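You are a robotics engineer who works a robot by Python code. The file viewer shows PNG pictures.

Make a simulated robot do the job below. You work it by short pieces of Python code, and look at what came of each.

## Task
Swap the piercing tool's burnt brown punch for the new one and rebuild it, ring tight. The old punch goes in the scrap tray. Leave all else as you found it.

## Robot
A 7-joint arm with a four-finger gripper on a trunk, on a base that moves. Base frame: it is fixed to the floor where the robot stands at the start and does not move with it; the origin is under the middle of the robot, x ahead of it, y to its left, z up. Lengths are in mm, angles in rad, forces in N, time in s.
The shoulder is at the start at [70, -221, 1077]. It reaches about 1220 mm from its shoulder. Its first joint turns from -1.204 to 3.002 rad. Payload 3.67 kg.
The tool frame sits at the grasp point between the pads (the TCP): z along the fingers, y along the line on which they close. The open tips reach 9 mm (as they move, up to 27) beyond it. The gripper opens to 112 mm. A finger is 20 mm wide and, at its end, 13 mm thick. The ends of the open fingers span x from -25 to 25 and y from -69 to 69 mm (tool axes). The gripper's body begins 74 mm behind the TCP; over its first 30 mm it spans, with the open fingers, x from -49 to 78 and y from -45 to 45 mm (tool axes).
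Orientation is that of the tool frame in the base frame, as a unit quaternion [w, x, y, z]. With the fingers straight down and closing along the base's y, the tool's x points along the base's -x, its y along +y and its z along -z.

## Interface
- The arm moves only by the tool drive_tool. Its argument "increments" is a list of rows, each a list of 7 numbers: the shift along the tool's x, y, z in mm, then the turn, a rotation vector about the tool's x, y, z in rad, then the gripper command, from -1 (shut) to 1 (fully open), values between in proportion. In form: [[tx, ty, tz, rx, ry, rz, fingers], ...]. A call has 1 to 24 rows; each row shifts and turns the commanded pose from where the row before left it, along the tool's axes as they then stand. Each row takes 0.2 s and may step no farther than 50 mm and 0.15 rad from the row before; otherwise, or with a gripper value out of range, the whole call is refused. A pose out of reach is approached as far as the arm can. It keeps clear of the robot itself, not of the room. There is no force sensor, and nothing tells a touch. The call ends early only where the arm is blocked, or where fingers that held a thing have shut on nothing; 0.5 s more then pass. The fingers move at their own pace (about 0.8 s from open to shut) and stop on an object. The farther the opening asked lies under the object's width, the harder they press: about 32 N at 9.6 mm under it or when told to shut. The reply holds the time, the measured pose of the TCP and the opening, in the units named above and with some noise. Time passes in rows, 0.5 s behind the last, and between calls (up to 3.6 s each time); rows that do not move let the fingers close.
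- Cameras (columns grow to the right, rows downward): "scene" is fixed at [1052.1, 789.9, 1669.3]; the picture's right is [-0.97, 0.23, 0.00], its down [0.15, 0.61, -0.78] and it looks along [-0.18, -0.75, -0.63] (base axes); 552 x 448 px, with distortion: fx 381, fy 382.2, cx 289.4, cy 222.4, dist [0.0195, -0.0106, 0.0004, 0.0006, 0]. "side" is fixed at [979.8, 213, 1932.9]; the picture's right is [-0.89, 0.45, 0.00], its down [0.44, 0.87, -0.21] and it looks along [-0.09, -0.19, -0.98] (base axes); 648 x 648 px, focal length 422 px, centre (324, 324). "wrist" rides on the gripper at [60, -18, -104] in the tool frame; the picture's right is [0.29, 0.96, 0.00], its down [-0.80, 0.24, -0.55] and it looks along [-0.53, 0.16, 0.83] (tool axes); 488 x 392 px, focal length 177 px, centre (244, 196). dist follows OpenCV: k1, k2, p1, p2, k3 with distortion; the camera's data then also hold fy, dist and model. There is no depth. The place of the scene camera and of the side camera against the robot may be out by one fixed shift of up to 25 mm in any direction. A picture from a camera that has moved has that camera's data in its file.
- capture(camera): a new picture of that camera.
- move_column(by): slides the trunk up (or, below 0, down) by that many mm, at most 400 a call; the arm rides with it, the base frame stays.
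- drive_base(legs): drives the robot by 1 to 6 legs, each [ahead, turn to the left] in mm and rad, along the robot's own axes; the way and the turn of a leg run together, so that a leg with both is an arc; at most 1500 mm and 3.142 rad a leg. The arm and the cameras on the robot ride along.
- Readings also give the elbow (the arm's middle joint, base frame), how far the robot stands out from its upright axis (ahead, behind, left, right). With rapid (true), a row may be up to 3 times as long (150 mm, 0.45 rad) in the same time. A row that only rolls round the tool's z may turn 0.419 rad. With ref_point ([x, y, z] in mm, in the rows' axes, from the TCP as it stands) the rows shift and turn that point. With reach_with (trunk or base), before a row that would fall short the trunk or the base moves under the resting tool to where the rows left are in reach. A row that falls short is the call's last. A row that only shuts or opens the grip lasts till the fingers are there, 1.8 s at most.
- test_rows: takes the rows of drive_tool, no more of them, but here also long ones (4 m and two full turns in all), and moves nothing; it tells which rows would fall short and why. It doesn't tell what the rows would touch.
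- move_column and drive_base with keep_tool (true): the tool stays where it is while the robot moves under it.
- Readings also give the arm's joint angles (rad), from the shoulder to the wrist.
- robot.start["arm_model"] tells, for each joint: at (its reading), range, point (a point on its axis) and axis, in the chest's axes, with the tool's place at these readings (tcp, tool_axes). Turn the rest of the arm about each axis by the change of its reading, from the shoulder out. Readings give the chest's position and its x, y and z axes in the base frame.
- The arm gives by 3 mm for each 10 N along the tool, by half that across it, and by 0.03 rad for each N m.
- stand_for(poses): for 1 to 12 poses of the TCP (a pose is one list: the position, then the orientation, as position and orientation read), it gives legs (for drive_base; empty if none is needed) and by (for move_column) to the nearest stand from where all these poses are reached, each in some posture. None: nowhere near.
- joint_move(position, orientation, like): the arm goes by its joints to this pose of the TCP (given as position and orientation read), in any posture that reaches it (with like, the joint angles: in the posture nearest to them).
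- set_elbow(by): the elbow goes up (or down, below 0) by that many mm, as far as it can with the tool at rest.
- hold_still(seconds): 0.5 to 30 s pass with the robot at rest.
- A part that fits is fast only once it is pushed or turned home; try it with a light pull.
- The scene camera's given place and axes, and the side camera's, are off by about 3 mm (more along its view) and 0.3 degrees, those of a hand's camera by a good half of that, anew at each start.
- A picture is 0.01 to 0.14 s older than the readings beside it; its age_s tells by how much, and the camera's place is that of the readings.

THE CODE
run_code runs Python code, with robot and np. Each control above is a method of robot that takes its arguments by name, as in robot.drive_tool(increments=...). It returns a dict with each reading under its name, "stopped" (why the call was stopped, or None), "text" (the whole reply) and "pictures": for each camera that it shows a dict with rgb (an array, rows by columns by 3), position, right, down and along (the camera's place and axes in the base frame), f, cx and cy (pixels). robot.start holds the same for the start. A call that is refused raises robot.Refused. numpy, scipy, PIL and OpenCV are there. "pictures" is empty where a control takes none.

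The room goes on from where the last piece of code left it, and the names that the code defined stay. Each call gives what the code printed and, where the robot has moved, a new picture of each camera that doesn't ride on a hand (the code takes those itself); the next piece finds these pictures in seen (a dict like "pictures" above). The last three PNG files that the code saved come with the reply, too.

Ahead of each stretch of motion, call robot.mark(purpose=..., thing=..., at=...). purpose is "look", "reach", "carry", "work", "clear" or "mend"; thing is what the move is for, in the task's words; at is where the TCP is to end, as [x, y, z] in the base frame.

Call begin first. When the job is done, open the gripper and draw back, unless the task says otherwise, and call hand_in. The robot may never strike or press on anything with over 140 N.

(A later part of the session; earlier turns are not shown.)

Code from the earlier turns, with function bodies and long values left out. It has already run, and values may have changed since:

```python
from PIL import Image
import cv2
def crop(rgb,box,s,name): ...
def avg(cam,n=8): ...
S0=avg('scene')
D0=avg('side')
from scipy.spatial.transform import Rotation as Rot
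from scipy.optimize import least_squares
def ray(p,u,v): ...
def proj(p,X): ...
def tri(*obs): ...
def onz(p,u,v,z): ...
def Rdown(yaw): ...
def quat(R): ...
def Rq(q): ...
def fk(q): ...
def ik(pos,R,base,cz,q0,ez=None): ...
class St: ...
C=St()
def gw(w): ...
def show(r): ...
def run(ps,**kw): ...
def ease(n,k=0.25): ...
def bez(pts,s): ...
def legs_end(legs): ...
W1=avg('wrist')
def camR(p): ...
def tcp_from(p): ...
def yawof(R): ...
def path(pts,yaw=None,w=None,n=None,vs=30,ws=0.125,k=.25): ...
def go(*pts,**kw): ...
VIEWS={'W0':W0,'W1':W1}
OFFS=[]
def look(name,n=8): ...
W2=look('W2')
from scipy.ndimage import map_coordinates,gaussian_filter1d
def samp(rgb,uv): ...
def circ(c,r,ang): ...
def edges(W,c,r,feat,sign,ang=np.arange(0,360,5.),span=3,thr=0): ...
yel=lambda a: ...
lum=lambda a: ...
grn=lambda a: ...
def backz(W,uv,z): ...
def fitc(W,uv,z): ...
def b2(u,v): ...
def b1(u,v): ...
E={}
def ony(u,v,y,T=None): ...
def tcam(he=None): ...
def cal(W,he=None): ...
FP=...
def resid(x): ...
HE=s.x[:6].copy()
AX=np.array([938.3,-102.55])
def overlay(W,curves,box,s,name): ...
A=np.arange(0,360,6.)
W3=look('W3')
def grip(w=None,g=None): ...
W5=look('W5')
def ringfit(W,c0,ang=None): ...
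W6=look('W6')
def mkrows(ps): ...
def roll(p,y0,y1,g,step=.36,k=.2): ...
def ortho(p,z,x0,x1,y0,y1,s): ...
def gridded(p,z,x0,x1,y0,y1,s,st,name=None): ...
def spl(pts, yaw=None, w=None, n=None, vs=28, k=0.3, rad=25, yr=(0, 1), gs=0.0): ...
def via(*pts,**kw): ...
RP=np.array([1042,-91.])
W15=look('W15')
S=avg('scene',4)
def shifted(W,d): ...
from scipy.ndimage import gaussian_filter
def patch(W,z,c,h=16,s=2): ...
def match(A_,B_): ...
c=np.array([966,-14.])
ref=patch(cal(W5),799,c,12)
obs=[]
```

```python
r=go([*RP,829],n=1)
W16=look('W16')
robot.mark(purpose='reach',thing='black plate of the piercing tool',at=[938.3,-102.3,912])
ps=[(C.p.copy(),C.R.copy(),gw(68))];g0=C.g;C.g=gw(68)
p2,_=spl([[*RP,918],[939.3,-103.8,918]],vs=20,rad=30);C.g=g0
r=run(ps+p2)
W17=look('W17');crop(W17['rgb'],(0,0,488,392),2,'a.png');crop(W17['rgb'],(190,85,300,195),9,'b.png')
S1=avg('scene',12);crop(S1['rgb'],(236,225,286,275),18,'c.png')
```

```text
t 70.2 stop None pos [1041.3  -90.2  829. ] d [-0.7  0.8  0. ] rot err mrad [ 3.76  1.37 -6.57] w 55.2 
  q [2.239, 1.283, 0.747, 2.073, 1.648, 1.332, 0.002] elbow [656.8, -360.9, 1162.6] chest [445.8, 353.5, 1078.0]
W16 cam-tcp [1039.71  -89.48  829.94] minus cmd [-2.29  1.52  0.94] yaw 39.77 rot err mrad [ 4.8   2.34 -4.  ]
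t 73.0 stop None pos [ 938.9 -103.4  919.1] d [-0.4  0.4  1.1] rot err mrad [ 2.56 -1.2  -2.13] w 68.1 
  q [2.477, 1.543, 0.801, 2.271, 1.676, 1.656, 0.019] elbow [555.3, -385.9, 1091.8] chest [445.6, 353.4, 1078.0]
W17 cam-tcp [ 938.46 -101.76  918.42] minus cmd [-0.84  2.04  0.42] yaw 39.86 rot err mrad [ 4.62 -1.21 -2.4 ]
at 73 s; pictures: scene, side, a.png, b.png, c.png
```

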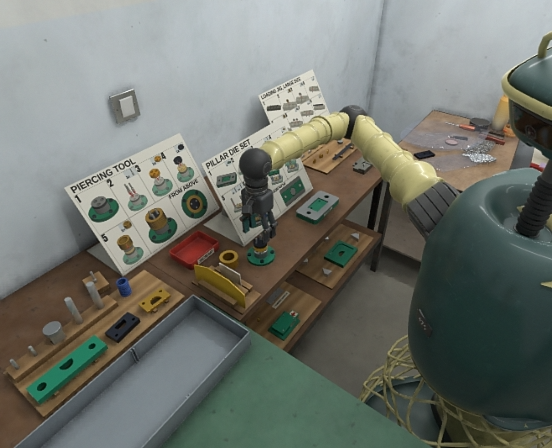

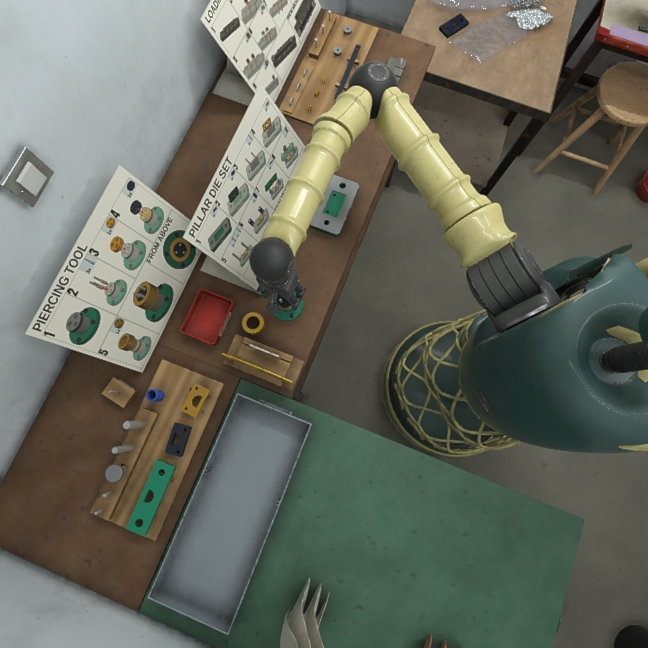

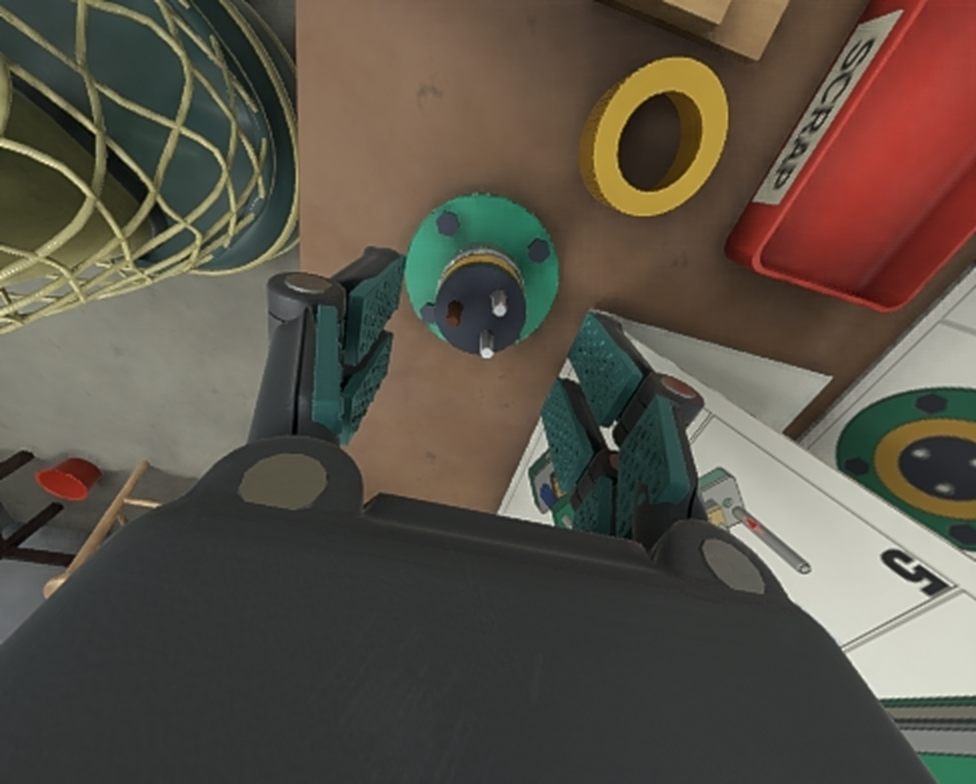

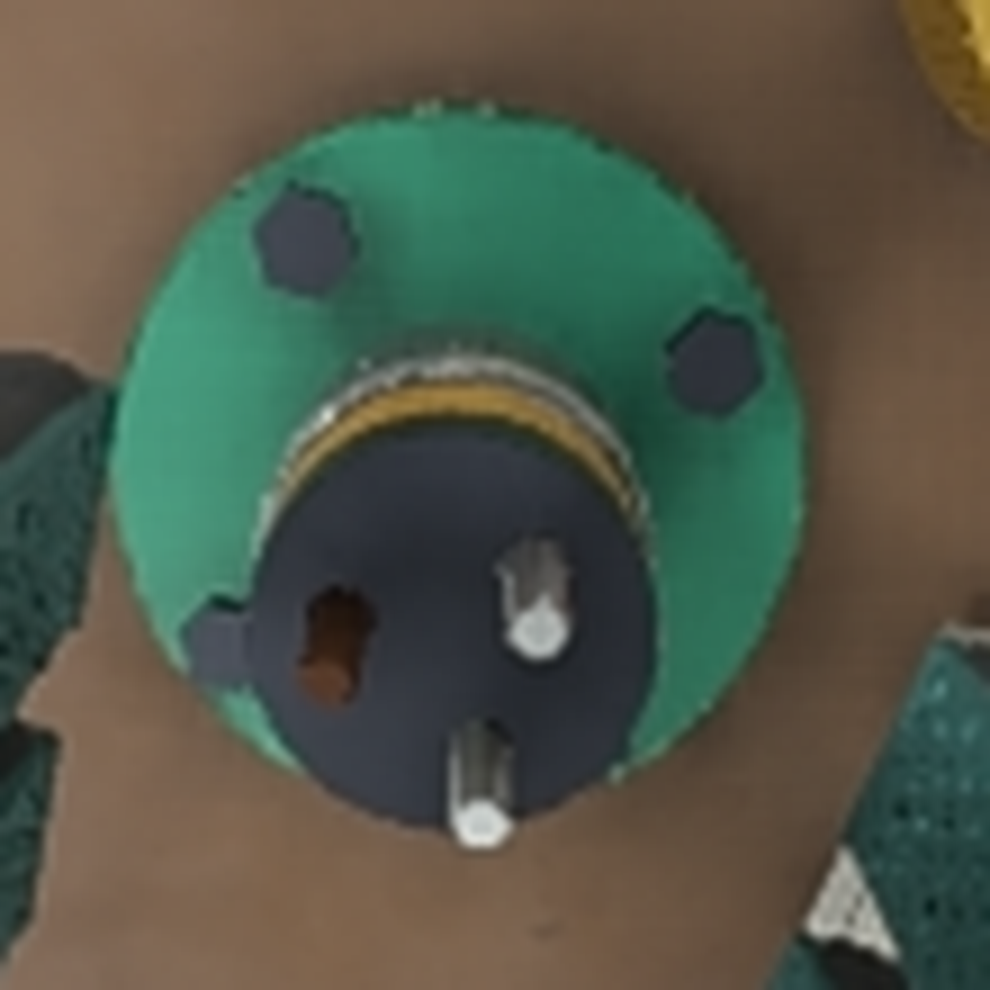

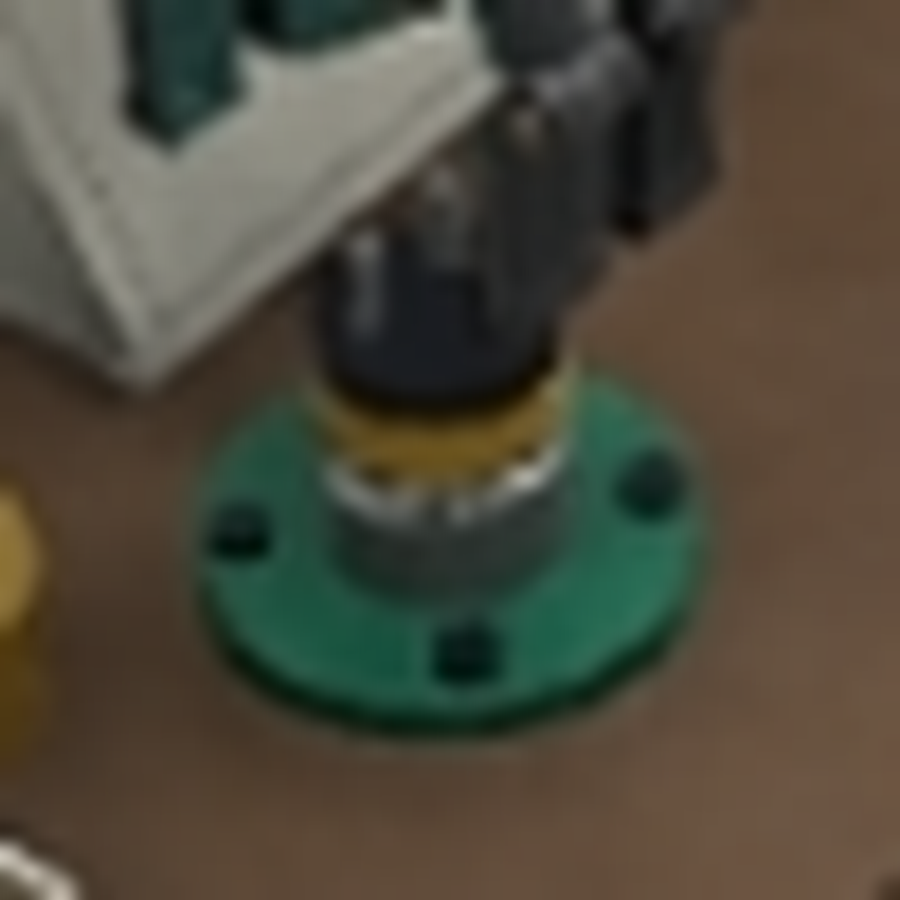

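```python
from scipy.spatial import ConvexHull
import time
G=dict(ax=938.3,ay=-102.2,fr=46.2,fz=806.5,ft=8.,br=36.,bp=-1.,hr=6.5,hp=0.,hh=4.,ro=28.85,ri=18.2,rz=864.,pitch=2.)
A24=np.arange(0,360,4.)
def solids(G):
    c=np.array([G['ax'],G['ay']]);out=[np.r_[circ([*c,G['fz']],G['fr'],A24),circ([*c,G['fz']-G['ft']],G['fr'],A24)]]
    for k in range(4):
        b=circ([*c,G['fz']],G['br'],np.array([G['bp']+90.*k]))[0];h=circ(b,G['hr'],G['hp']+np.arange(6)*60.)
        out.append(np.r_[h,h+[0,0,G['hh']]])
    return out
def hullpts(uv,step):
    h=ConvexHull(uv);V=uv[h.vertices];V2=np.roll(V,-1,0);L=np.linalg.norm(V2-V,axis=1);cs=np.r_[0,np.cumsum(L)]
    s=np.arange(step/2,cs[-1],step);i=np.searchsorted(cs,s)-1;t=(V2-V)/L[:,None]
    return V[i]+t[i]*(s-cs[i])[:,None],np.stack([t[i,1],-t[i,0]],1)
def isgreen(c): return (c[...,1]>1.45*c[...,0])&(c[...,1]>1.13*c[...,2])&(c[...,1]>35)
def isbrown(c): return (c[...,0]>1.08*c[...,1])&(c[...,2]>.45*c[...,0])
def isgrey(c): return (np.abs(c[...,1]-c[...,0])<10)&(c[...,2]>c[...,1]+1)&(c[...,1]<95)
def refine(rgb,uv,n,span,fin,fout,feat,sign,d=2.2):
    s=np.arange(-span-2,span+2.01,.1);v=feat(samp(rgb,uv[:,None]+n[:,None]*s[None,:,None]))
    g=gaussian_filter1d(v,6,axis=1,order=1)[:,20:-20];g=g*sign if sign else np.abs(g);i=g.argmax(1);e=uv+n*s[20:-20][i][:,None]
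    ci=samp(rgb,e-d*n);co=samp(rgb,e+d*n);ok=(i>0)&(i<g.shape[1]-1)&fin(ci)&fout(co)
    s2=np.linspace(-1.6,1.6,33);v=feat(samp(rgb,e[:,None]+n[:,None]*s2[None,:,None]));a=(v-feat(co)[:,None])/(feat(ci)-feat(co)+1e-6)[:,None]
    off=(a.mean(1)-.5)*3.3;ok&=np.abs(off)<.6
    return (e+n*off[:,None])[ok],n[ok]
def meas(Wc,G,span):
    out=[]
    for k,X in enumerate(solids(G)):
        uv,n=hullpts(proj(Wc,X),1.5 if k==0 else 1.)
        e,n=refine(Wc['rgb'],uv,n,span,isgreen,isbrown,grn,-1) if k==0 else refine(Wc['rgb'],uv,n,span,isgrey,isgreen,grn,1)
        if len(e)>5: out.append((k,e,n))
    return out
def sres(Wc,X,e,n): return (e*n).sum(1)-(proj(Wc,X)@n.T).max(0)
def posed(W,d,he=None):
    o=dict(W);o['tcp']=W['tcp']+d[:3];o['R']=Rot.from_rotvec(np.array(d[3:])/1000).as_matrix()@W['R'];return cal(o,he)
def localize(W,verbose=True):
    d=np.zeros(6);So=solids(G)
    for span in (4,2,1.5):
        M=meas(posed(W,d),G,span)
        def f(d):
            Wc=posed(W,d);return np.concatenate([d[:3]/1.2,d[3:]/1.5]+[sres(Wc,So[k],e,n)/.35 for k,e,n in M])
        s=least_squares(f,d,loss='soft_l1');d=s.x
    W['d']=d;W['M']=M;Wc=posed(W,d)
    if verbose:print('loc tcp',Wc['tcp'],'d',d,'rms',round(np.median(np.abs(s.fun[6:]))*.35,3),[(k,len(e)) for k,e,n in M],'yaw',round(yawof(Wc['R']),2),'tilt',1000*Wc['R'][:2,2])
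    return Wc
a=[ortho(cal(W),810.5,885,991,-155,-49,5) for W in (W3,W5,W6,W17)]
Image.fromarray(np.vstack([np.hstack(a[:2]),np.hstack(a[2:])])).save('a.png')
```

```text
at 73 s; pictures: a.png
```

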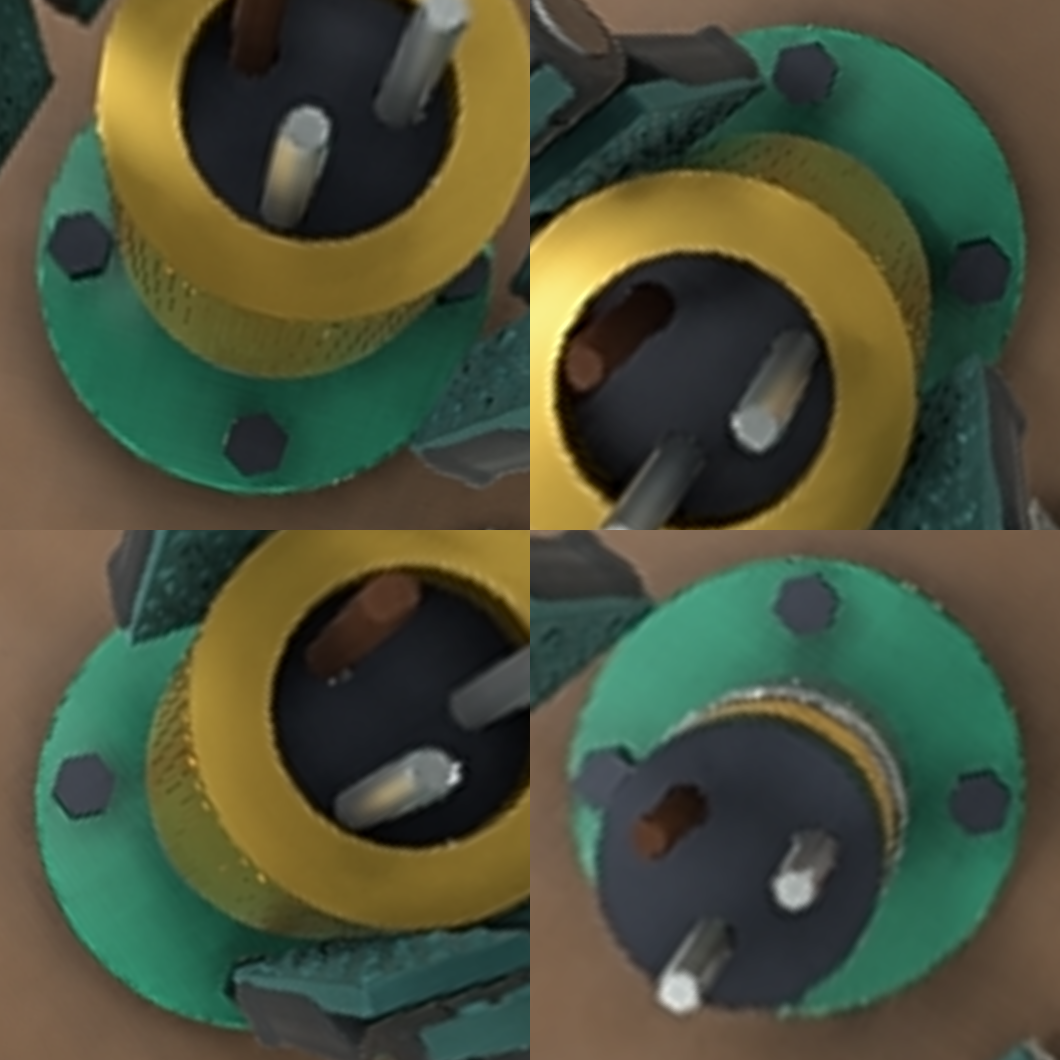

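```python
G.update(bp=-3.,hp=-7.,br=36.)
names=['W1','W2','W3','W4','W5','W6','W7','W8','W9','W10','W11','W12','W13','W14','W15','W16','W17']
for nm in names: localize(VIEWS[nm],False)
turn=dict(W1=0,W2=0,W3=0,W4=0,W5=160,W6=320,W7=320,W8=480,W9=640,W10=640,W11=800,W12=960,W13=960)
RE={}
for nm,t in turn.items():
    W=VIEWS[nm]
    if nm in('W1',): RE[nm]=(E[nm,'out'],E[nm,'in']);continue
    c,_,_=ringfit(W,[*AX,864+t/180]);Wc=cal(W);yw=yawof(W['R'])
    RE[nm]=(edges(Wc,c,28.85,yel,-1,ang=yw+np.arange(50,280,4.),span=2,thr=10),edges(Wc,c,18.2,yel,1,ang=yw+np.arange(-110,80,4.),span=2,thr=10))
c5=lambda u,v:(150+u/5,90+v/5)
TIP={'W2':[b2(617,467)[1:],b2(473,464)[1:],b2(552,347)[1:]],'W1':[b1(381,716)[1:],b1(531,550)[1:],b1(588,769)[1:]],
'W3':[(180+590/8,90+956/8),(180+328/8,90+944/8),(180+471/8,90+755/8)],'W5':[c5(356,529),c5(519,488),c5(479,622)],'W6':[c5(549,535),c5(416,616),c5(391,478)],
'W8':[c5(358,519),c5(516,478),c5(477,610)],'W9':[c5(546,521),c5(416,603),c5(393,468)],'W11':[c5(358,516),c5(516,473),c5(478,604)],'W12':[c5(546,518),c5(416,597),c5(393,464)],'W14':[c5(368,496),c5(523,458),c5(484,585)],
'W17':[(190+327/9,85+680/9),(190+537/9,85+632/9),(190+481/9,85+824/9)]}
STN={nm:o[1:] for nm,o in zip(('W1','W2','W5','W8','W11','W14','W15'),obs) if nm in('W1','W2','W15')}
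gk=list(G);So=None
def unpack(x):
    g=dict(zip(gk,x[6:6+len(gk)]));i=6+len(gk);return x[:6],g,x[i:i+9].reshape(3,3),x[i+9:i+12],x[i+12:i+15],x[i+15:].reshape(-1,6)
def ba(x):
    he,g,tips,st,fz,D=unpack(x);So=solids(g);r=[he[:3]/2,he[3:]/3,[(g['ft']-8)/2]];T=tcam(he)
    for uv,xx,y,i in FP: r.append((proj(T,[xx,y+np.sign(y)*fz[2],fz[i]])[0]-uv)/1.5)
    r.append([(fz[1]-9)/.7])
    for nm,d in zip(names,D):
        W=VIEWS[nm];Wc=posed(W,d,he);r+=[d[:3]/.6,d[3:]/1.5]
        r+=[sres(Wc,So[k],e,n)/.5 for k,e,n in W['M']]
        if nm in RE:
            z=g['rz']+g['pitch']*turn[nm]/360
            for e,k in zip(RE[nm],('ro','ri')): r.append((np.linalg.norm(backz(Wc,e,z)[:,:2]-[g['ax'],g['ay']],axis=1)-g[k])/.5)
        if nm in TIP: r.append(((proj(Wc,tips)-TIP[nm])/.5).ravel())
        if nm in STN: r.append((proj(Wc,st)[0]-STN[nm])/.5)
    return np.concatenate(r)
x0=np.r_[HE,[G[k] for k in gk],930.3,-93.4,876,950,-100.3,878,934.4,-113.6,878,966,-15,798,21.8,9,0,np.concatenate([VIEWS[n]['d'] for n in names])]
t0=time.time();s=least_squares(ba,x0,loss='soft_l1',max_nfev=25);print(time.time()-t0)
he,g,tips,st,fz,D=unpack(s.x);sd=unpack(np.sqrt(np.diag(np.linalg.inv(s.jac.T@s.jac))))
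print('HE',he,sd[0]);print({k:(round(g[k],2),round(sd[1][k],2)) for k in g});print(tips,tips[:,:2]-[g['ax'],g['ay']],st,sd[3],fz);print(D)
```

```text
6.734269380569458
HE [ 0.07  2.22  0.99 -0.81 -0.37 -1.61] [0.36 0.29 1.07 0.75 1.45 2.99]
{'ax': (np.float64(937.85), np.float64(0.18)), 'ay': (np.float64(-101.53), np.float64(0.23)), 'fr': (np.float64(45.62), np.float64(0.16)), 'fz': (np.float64(809.8), np.float64(1.12)), 'ft': (np.float64(5.35), np.float64(0.4)), 'br': (np.float64(36.53), np.float64(0.13)), 'bp': (np.float64(-3.86), np.float64(0.18)), 'hr': (np.float64(6.0), np.float64(0.07)), 'hp': (np.float64(-4.12), np.float64(1.26)), 'hh': (np.float64(5.2), np.float64(0.21)), 'ro': (np.float64(28.59), np.float64(0.11)), 'ri': (np.float64(17.92), np.float64(0.07)), 'rz': (np.float64(864.95), np.float64(1.06)), 'pitch': (np.float64(1.88), np.float64(0.09))}
[[ 929.98  -92.67  878.18]
 [ 949.46  -99.17  878.56]
 [ 934.05 -112.71  878.55]] [[ -7.87   8.86]
 [ 11.62   2.36]
 [ -3.8  -11.18]] [965.92 -15.73 800.04] [0.58 0.52 1.37] [21.14  8.88 -0.32]
[[ 0.09  1.37 -0.21  0.53 -1.27  0.05]
 [-0.31  0.78  0.06  0.38 -1.33  0.21]
 [-0.18 -0.68 -0.23  0.44 -0.41 -0.87]
 [ 0.05 -0.52 -0.9  -0.75  0.42 -1.09]
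 [-0.24 -0.67 -0.18  0.14 -1.3   0.22]
 [-0.68  0.97 -0.4   1.67 -0.11  0.01]
 [-0.79  1.    0.1   0.03 -0.42 -0.62]
 [ 0.64 -0.14  0.27 -0.47 -2.15  0.68]
 [-0.15 -0.12  0.9   0.93  0.58 -0.13]
 [-0.3   0.65  0.02 -0.4  -0.52 -0.11]
 [-0.09 -0.66 -0.13  0.26 -0.48  0.57]
 [ 0.29  0.56  0.46  0.19 -0.88  0.27]
 [ 0.68 -0.63 -0.78  0.17 -0.3  -0.57]
 [ 0.35 -0.36 -1.03 -0.62 -0.07  1.37]
 [ 0.21 -1.37  2.17  0.25  0.88  1.04]
 [ 0.41  0.48  1.41  0.35  0.71  0.01]
 [-0.03  0.01  0.13 -0.22 -0.11 -0.61]]
at 73 s; pictures: none, as the robot has not moved
```

```python
HE=he.copy();G.update({k:float(v) for k,v in g.items()});AX=np.array([G['ax'],G['ay']]);TIPS=tips.copy()
L17=localize(W17)
e=edges(L17,[*AX,858],21.5,lum,1,ang=np.r_[np.arange(125,330,3.)],span=3,thr=4)
s=least_squares(lambda p:np.linalg.norm(backz(L17,e,p[0])[:,:2]-AX,axis=1)-p[1],[858,21.5],loss='soft_l1',f_scale=.2);print(s.x,np.median(np.abs(s.fun)),fitc(L17,e,s.x[0]))
def unwrap(Wc,c,r,a0,a1,z0,z1,s=14):
    an=np.linspace(a0,a1,400);zs=z1-(np.arange(int((z1-z0)*s))+.5)/s
    X=np.concatenate([circ([*c,z],r,an) for z in zs]);uv=proj(Wc,X).reshape(len(zs),len(an),2)
    im=np.ascontiguousarray(np.clip(255*(samp(Wc['rgb'],uv)/255)**.7,0,255).astype(np.uint8))
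    for z in range(int(z0)+1,int(z1)):
        if z%5==0: cv2.putText(im,str(z),(14,int((z1-z)*s)+4),0,.4,(255,0,255))
        cv2.line(im,(0,int((z1-z)*s)),(12 if z%5==0 else 5,int((z1-z)*s)),(255,0,255))
    return im
Image.fromarray(np.hstack([unwrap(L17,AX,r_,-10,120,815,870) for r_ in (21.0,21.5,22)])).save('a.png')
print(ringfit(W17,[*RP,832]))
for nm in('W15','W16'):localize(VIEWS[nm])
# scene camera, shifted to the fitted flange
def scshift(S,d): o=dict(S);o['position']=S['position']+d;return o
bt=np.array([circ([*AX,G['fz']+G['hh']/2],G['br'],np.array([G['bp']+90.*k]))[0] for k in range(3)])
uvS=np.array([(240,532),(466,655),(651,487)])/18+[236,225]
s=least_squares(lambda d:np.r_[(proj(scshift(S1,d),bt)-uvS).ravel(),d/200],np.zeros(3));dS=s.x;print(dS,s.fun)
uvD=np.array([(261,543),(511,639),(613,399)])/14+[255,270]
s=least_squares(lambda d:np.r_[(proj(scshift(D0,d),bt)-uvD).ravel(),(d-dS)/200],np.zeros(3));dD=s.x;print(dD,s.fun)
Image.fromarray(np.hstack([unwrap(scshift(S_,dS),AX,r_,20,150,805,870) for S_,r_ in ((S1,21.5),(S0,28.6))])).save('b.png')
```

```text
loc tcp [ 938.42 -101.74  918.56] d [-0.04  0.01  0.14 -0.36 -0.02 -0.9 ] rms 0.176 [(0, 115), (1, 35), (2, 34), (3, 9)] yaw 39.81 tilt [1.23 4.26]
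[860.92  21.81] 0.17889417122085405 (array([ 937.94, -101.58,   21.82]), np.float64(0.16775807020130173))
(array([1041.01,  -89.6 ,  829.7 ]), array([86.16, 56.64, 88.9 ]), np.float64(0.08400084206535219))
loc tcp [1040.19  -89.69  832.77] d [ 0.24 -1.34  1.96 -0.15  0.82  0.81] rms 0.258 [(0, 39), (1, 21), (2, 20)] yaw 39.79 tilt [-2.43  8.64]
loc tcp [1040.28  -88.85  831.24] d [0.57 0.64 1.31 0.28 1.06 0.65] rms 0.26 [(0, 39), (1, 22), (2, 18)] yaw 39.81 tilt [-3.39  5.08]
[  3.8  -13.33 -11.46] [-0.04  0.12  0.14 -0.03 -0.1  -0.08  0.02 -0.07 -0.06]
[ -0.91  -8.81 -17.6 ] [ 0.07 -0.05 -0.1   0.08  0.04 -0.03 -0.02  0.02 -0.03]
at 73 s; pictures: a.png, b.png
```

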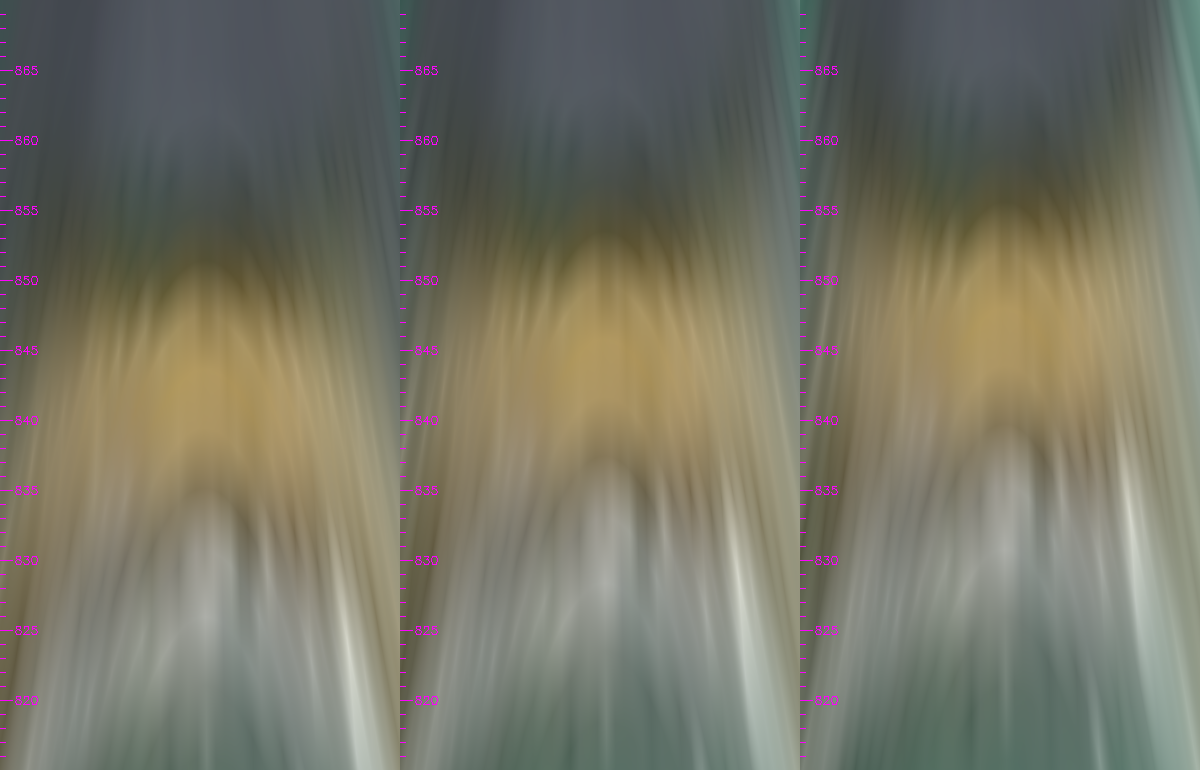

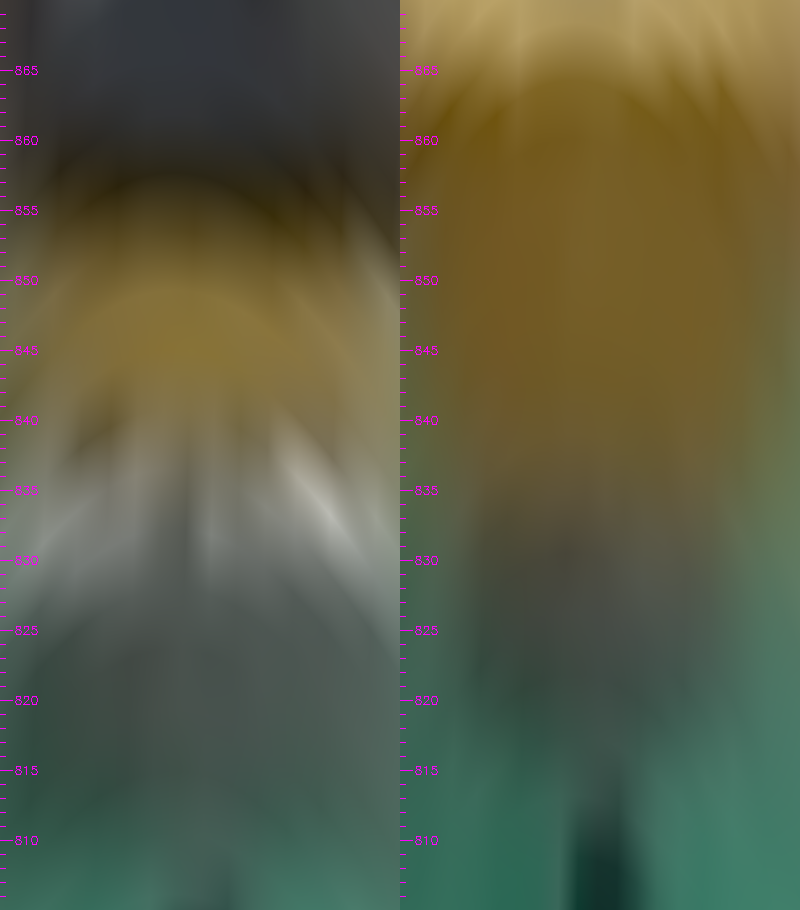

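```python
def tipz(w): return -33+np.sqrt(3600-(w/2-13.2)**2)
off=L17['tcp']-C.p;print(off)
robot.mark(purpose='reach',thing='black plate of the piercing tool',at=[*map(float,AX),881])
r=go(np.array([*AX,881])-off,w=54,n=4)
W18=look('W18');L18=localize(W18)
crop(W18['rgb'],(180,95,310,225),8,'a.png')
Image.fromarray(np.hstack([unwrap(L18,AX,r_,-10,120,815,870) for r_ in (21.8,22.4,23)])).save('b.png')
e=edges(L18,[*AX,861],21.8,lum,1,ang=np.r_[np.arange(150,320,3.)],span=2,thr=4)
s=least_squares(lambda p:np.linalg.norm(backz(L18,e,p[0])[:,:2]-AX,axis=1)-p[1],[858,21.5],loss='soft_l1',f_scale=.2);print(s.x,np.median(np.abs(s.fun)),fitc(L18,e,s.x[0]))
```

```text
[-0.88  2.06  0.56]
t 74.1 stop None pos [ 938.3 -102.1  880.8] d [-0.43  1.49  0.36] rot err mrad [ 3.76  1.37 -2.13] w 54.3 
  q [2.435, 1.55, 0.757, 2.278, 1.62, 1.599, 0.017] elbow [554.1, -387.6, 1088.4] chest [445.8, 353.6, 1078.0]
W18 cam-tcp [ 936.99 -100.69  879.92] minus cmd [-1.73  2.9  -0.52] yaw 39.92 rot err mrad [ 4.68  1.88 -1.36]
loc tcp [ 937.87 -101.29  880.63] d [ 0.88 -0.6   0.71 -0.53 -0.7  -0.55] rms 0.215 [(0, 89), (1, 42), (2, 41), (3, 7)] yaw 39.89 tilt [-1.17  4.15]
[860.79  21.74] 0.09848421988275646 (array([ 937.92, -101.57,   21.74]), np.float64(0.05015819687357137))
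at 74 s; pictures: scene, side, a.png, b.png
```

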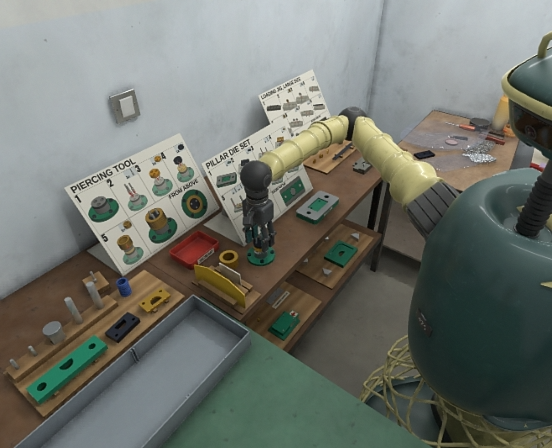

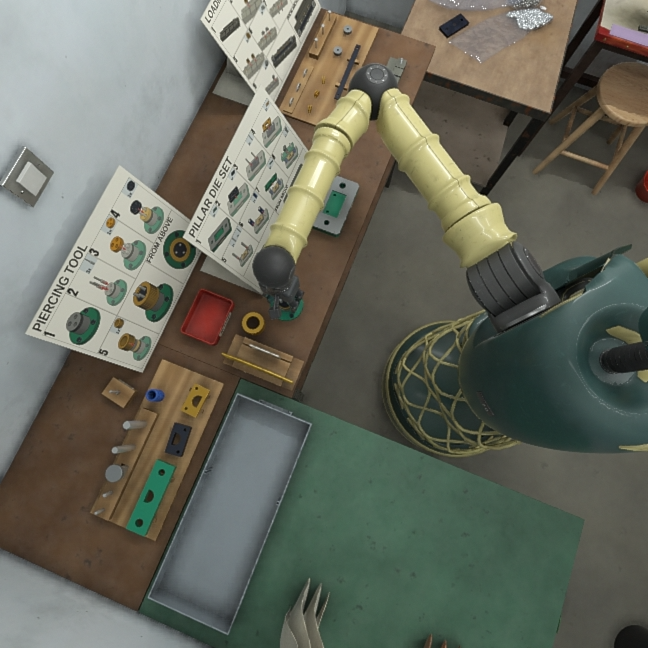

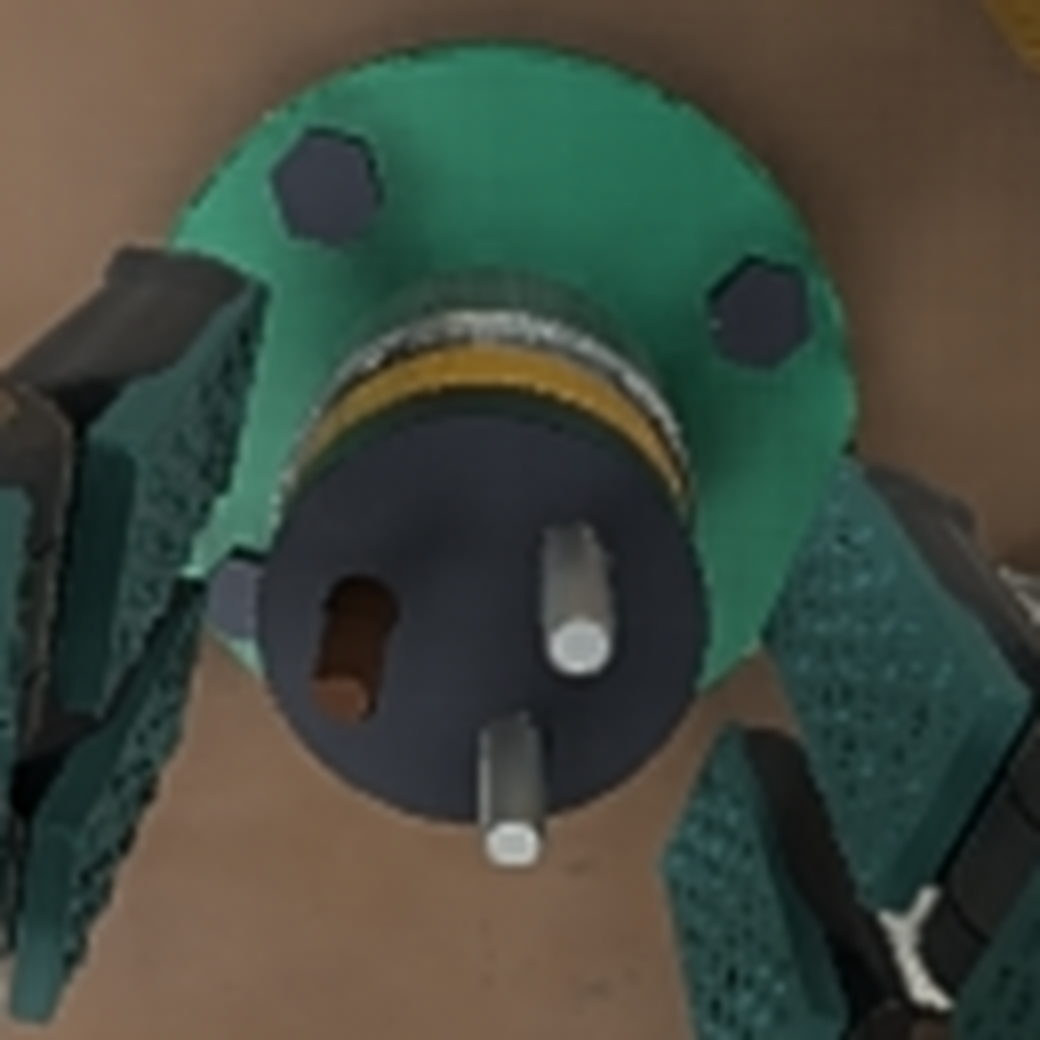

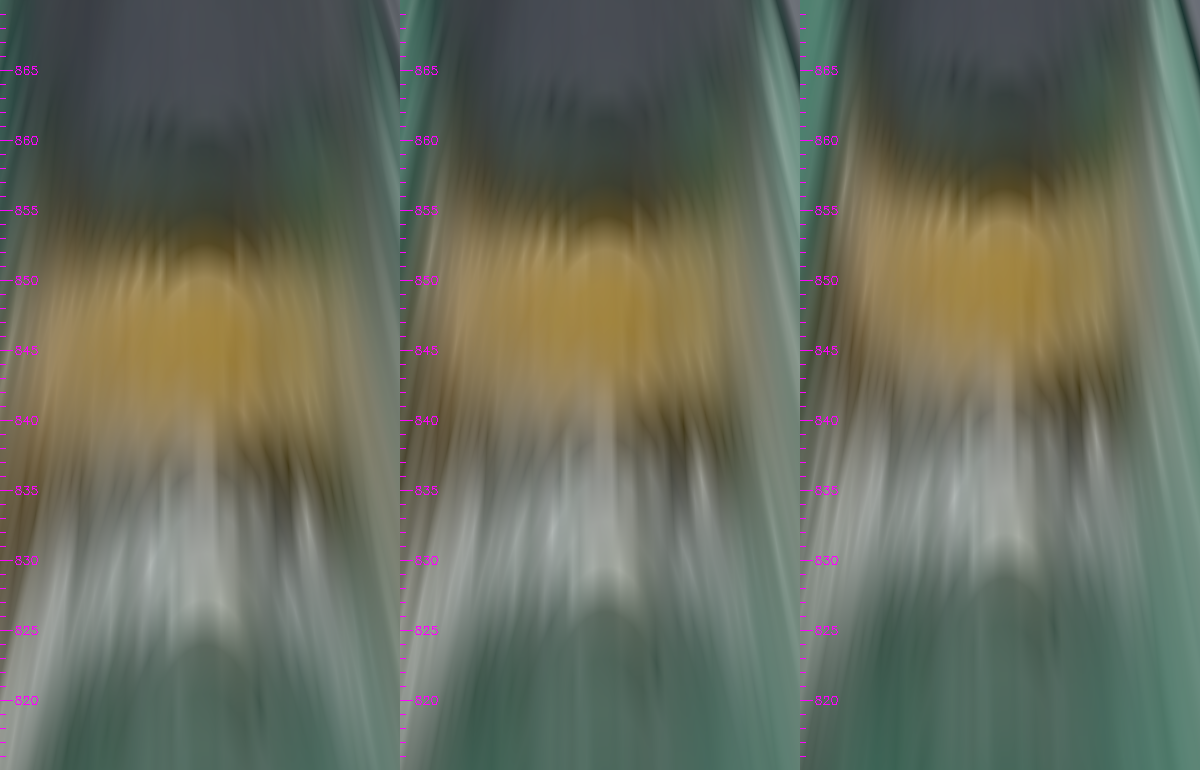

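```python
for (u,v),y in [((270,288),-27),((843,456),27),((762,632),27),((733,722),27),((660,868),27)]: print(ony(180+u/8,95+v/8,y,tcam()))
r=grip(w=35)
W19=look('W19');L19=localize(W19)
crop(W19['rgb'],(180,95,310,225),8,'a.png')
if 38<r['width']<45:
    robot.mark(purpose='carry',thing='black plate of the piercing tool',at=[801,-209,828])
    r=go(C.p+[0,0,34],n=7)
    W20=look('W20');L20=localize(W20);crop(W20['rgb'],(180,95,310,225),8,'b.png')
    S=avg('scene',8);crop(S['rgb'],(226,205,296,275),14,'c.png')
```

```text
[ 22.25 -27.    33.66]
[25.83 27.   22.72]
[ 6.8  27.   23.46]
[-2.02 27.   20.3 ]
[-22.7   27.    22.57]
t 74.7 stop None pos [ 938.2 -102.5  880.8] d [-0.53  1.09  0.36] rot err mrad [ 5.64  2.05 -2.13] w 42.4 
  q [2.435, 1.552, 0.759, 2.278, 1.62, 1.599, 0.016] elbow [554.1, -387.6, 1088.4] chest [445.7, 353.6, 1078.0]
W19 cam-tcp [ 936.93 -101.87  879.89] minus cmd [-1.8   1.72 -0.55] yaw 39.76 rot err mrad [ 6.8   1.13 -4.15]
loc tcp [ 937.65 -101.68  880.69] d [ 0.72  0.19  0.8   0.08 -0.34 -0.04] rms 0.214 [(0, 92), (1, 42), (2, 42)] yaw 39.76 tilt [-0.77  6.88]
t 76.4 stop None pos [ 938.4 -102.5  914.1] d [-0.33  1.09 -0.34] rot err mrad [ 7.51  2.73 -4.69] w 42.4 
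  q [2.475, 1.545, 0.794, 2.271, 1.676, 1.653, 0.017] elbow [553.7, -387.4, 1092.4] chest [445.7, 353.5, 1078.0]
W20 cam-tcp [ 937.  -101.9  915. ] minus cmd [-1.73  1.69  0.56] yaw 39.7 rot err mrad [ 7.13  1.85 -5.16]
loc tcp [ 937.92 -101.5   915.31] d [ 0.92  0.4   0.31 -0.17 -0.18  1.29] rms 0.171 [(0, 85), (1, 35), (2, 33)] yaw 39.78 tilt [-1.66  6.96]
at 76 s; pictures: scene, side, a.png, b.png, c.png
```

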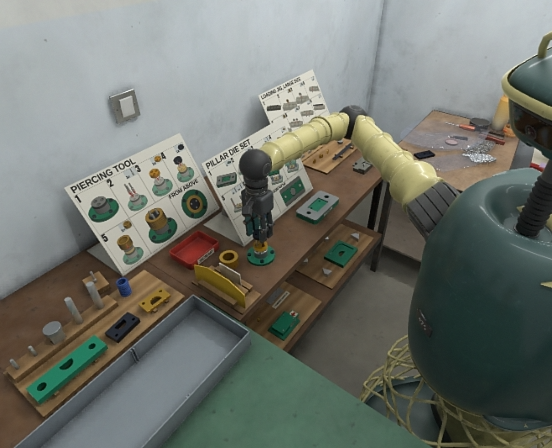

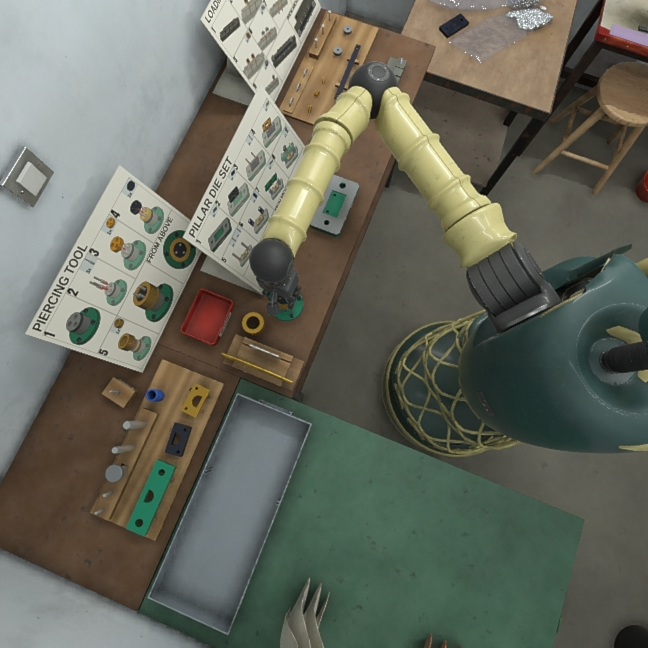

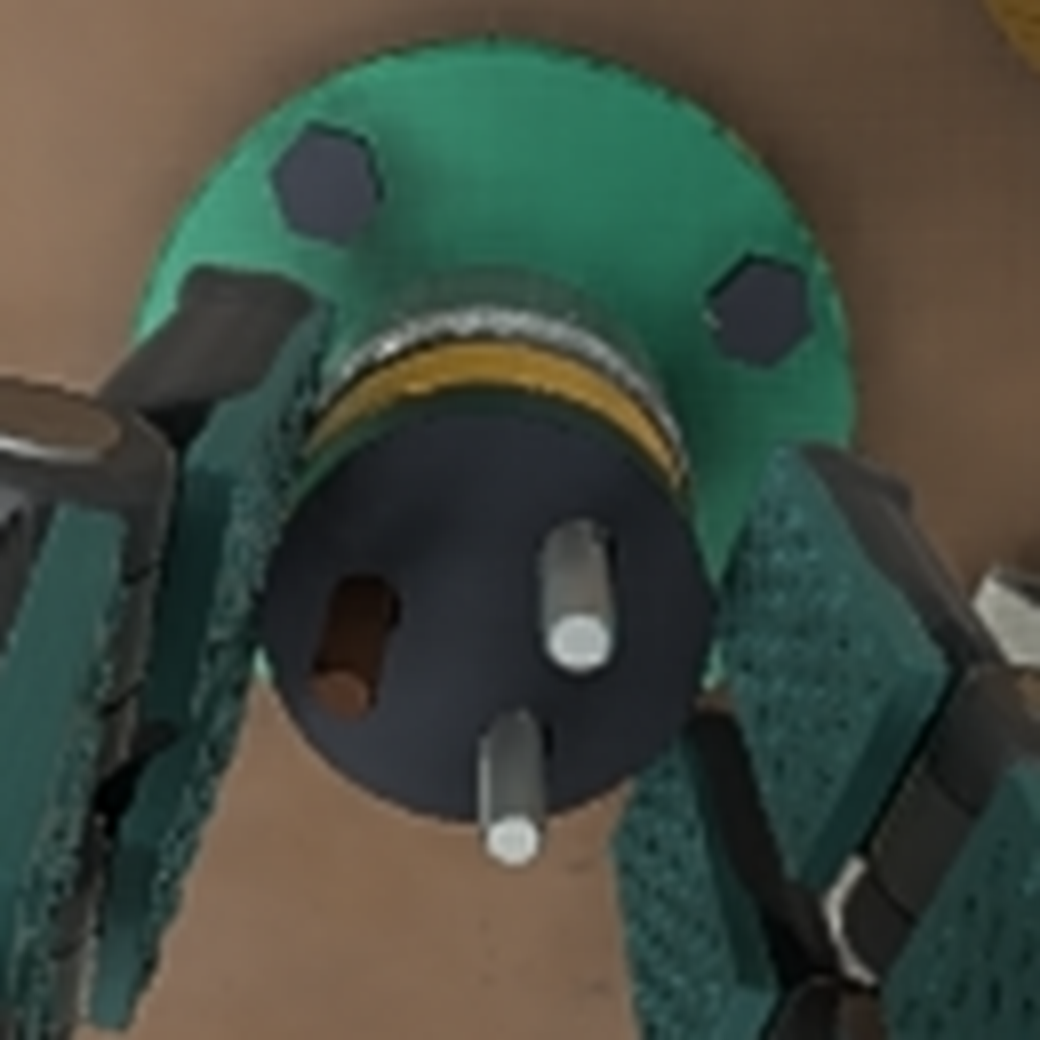

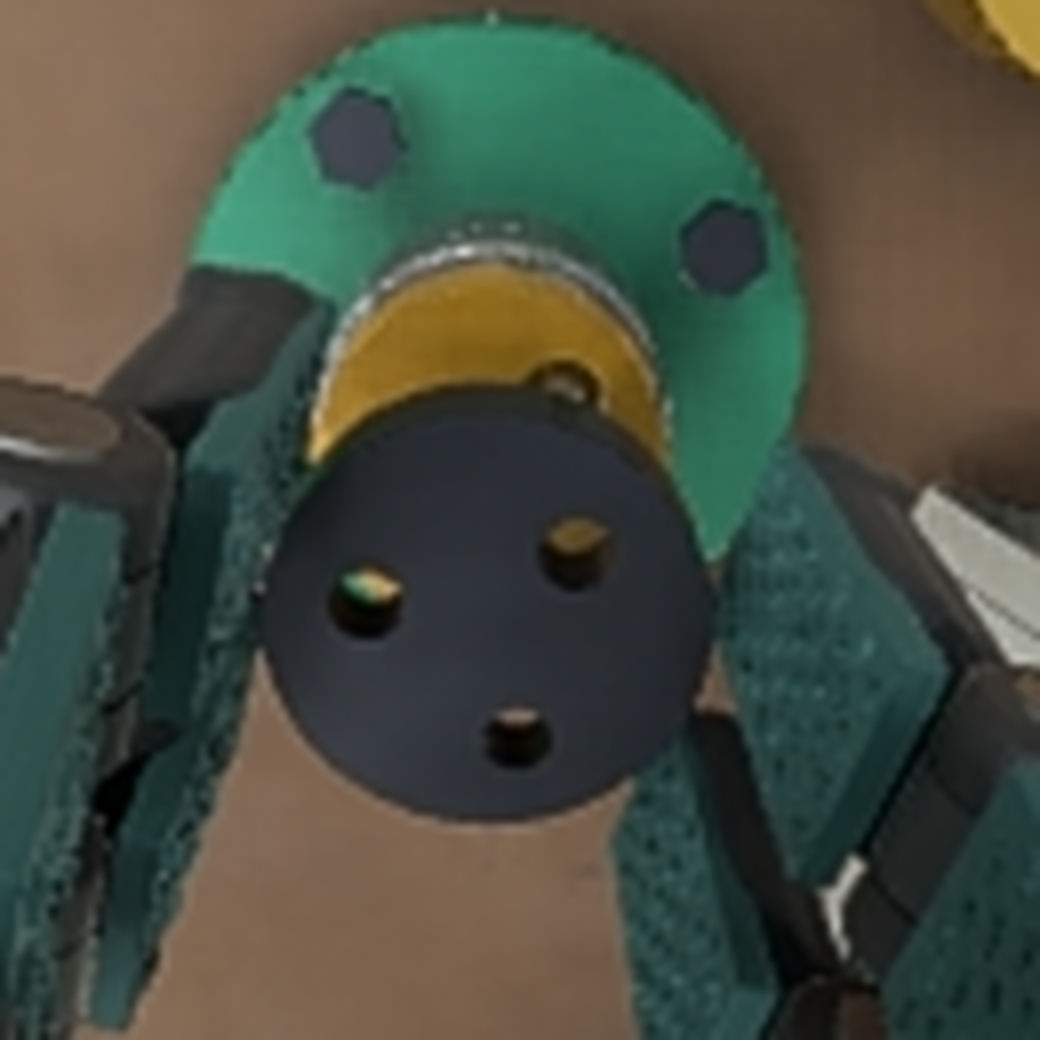

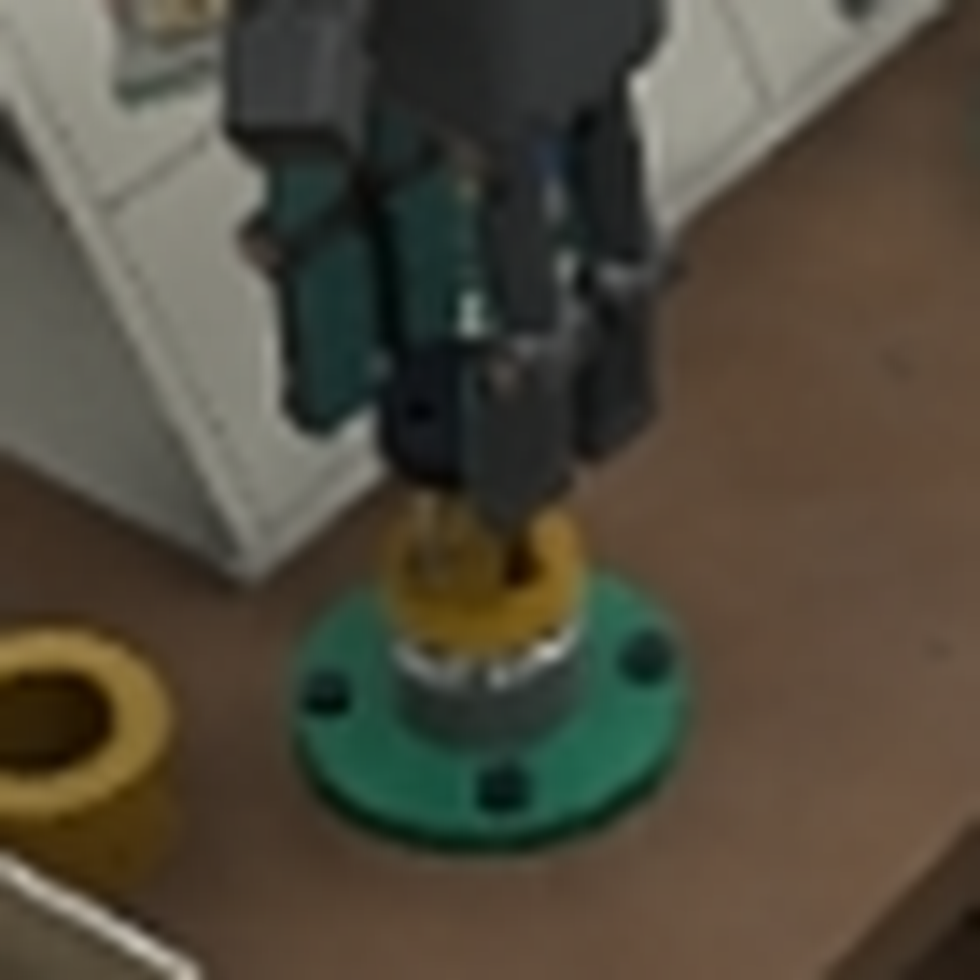

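```python
BP=np.array([801,-209.]);OP=np.array([854,-157.])
r=via([*C.p[:2],922],[*BP,922],[*BP,826],vs=17,rad=45,k=.35)
W21=look('W21');crop(W21['rgb'],(0,0,488,392),2,'a.png');crop(W21['rgb'],(180,95,310,225),8,'b.png')
```

```text
t 79.9 stop None pos [ 799.3 -207.7  828.9] d [-1.7  1.3  2.9] rot err mrad [ 1.88  0.68 -4.01] w 42.4 
  q [2.051, 2.009, 1.162, 2.372, 1.457, 1.735, -0.311] elbow [344.0, -349.9, 974.6] chest [445.5, 353.9, 1077.6]
W21 cam-tcp [ 797.96 -207.61  828.65] minus cmd [-3.04  1.39  2.65] yaw 39.71 rot err mrad [ 5.15  0.39 -5.01]
at 80 s; pictures: scene, side, a.png, b.png
```

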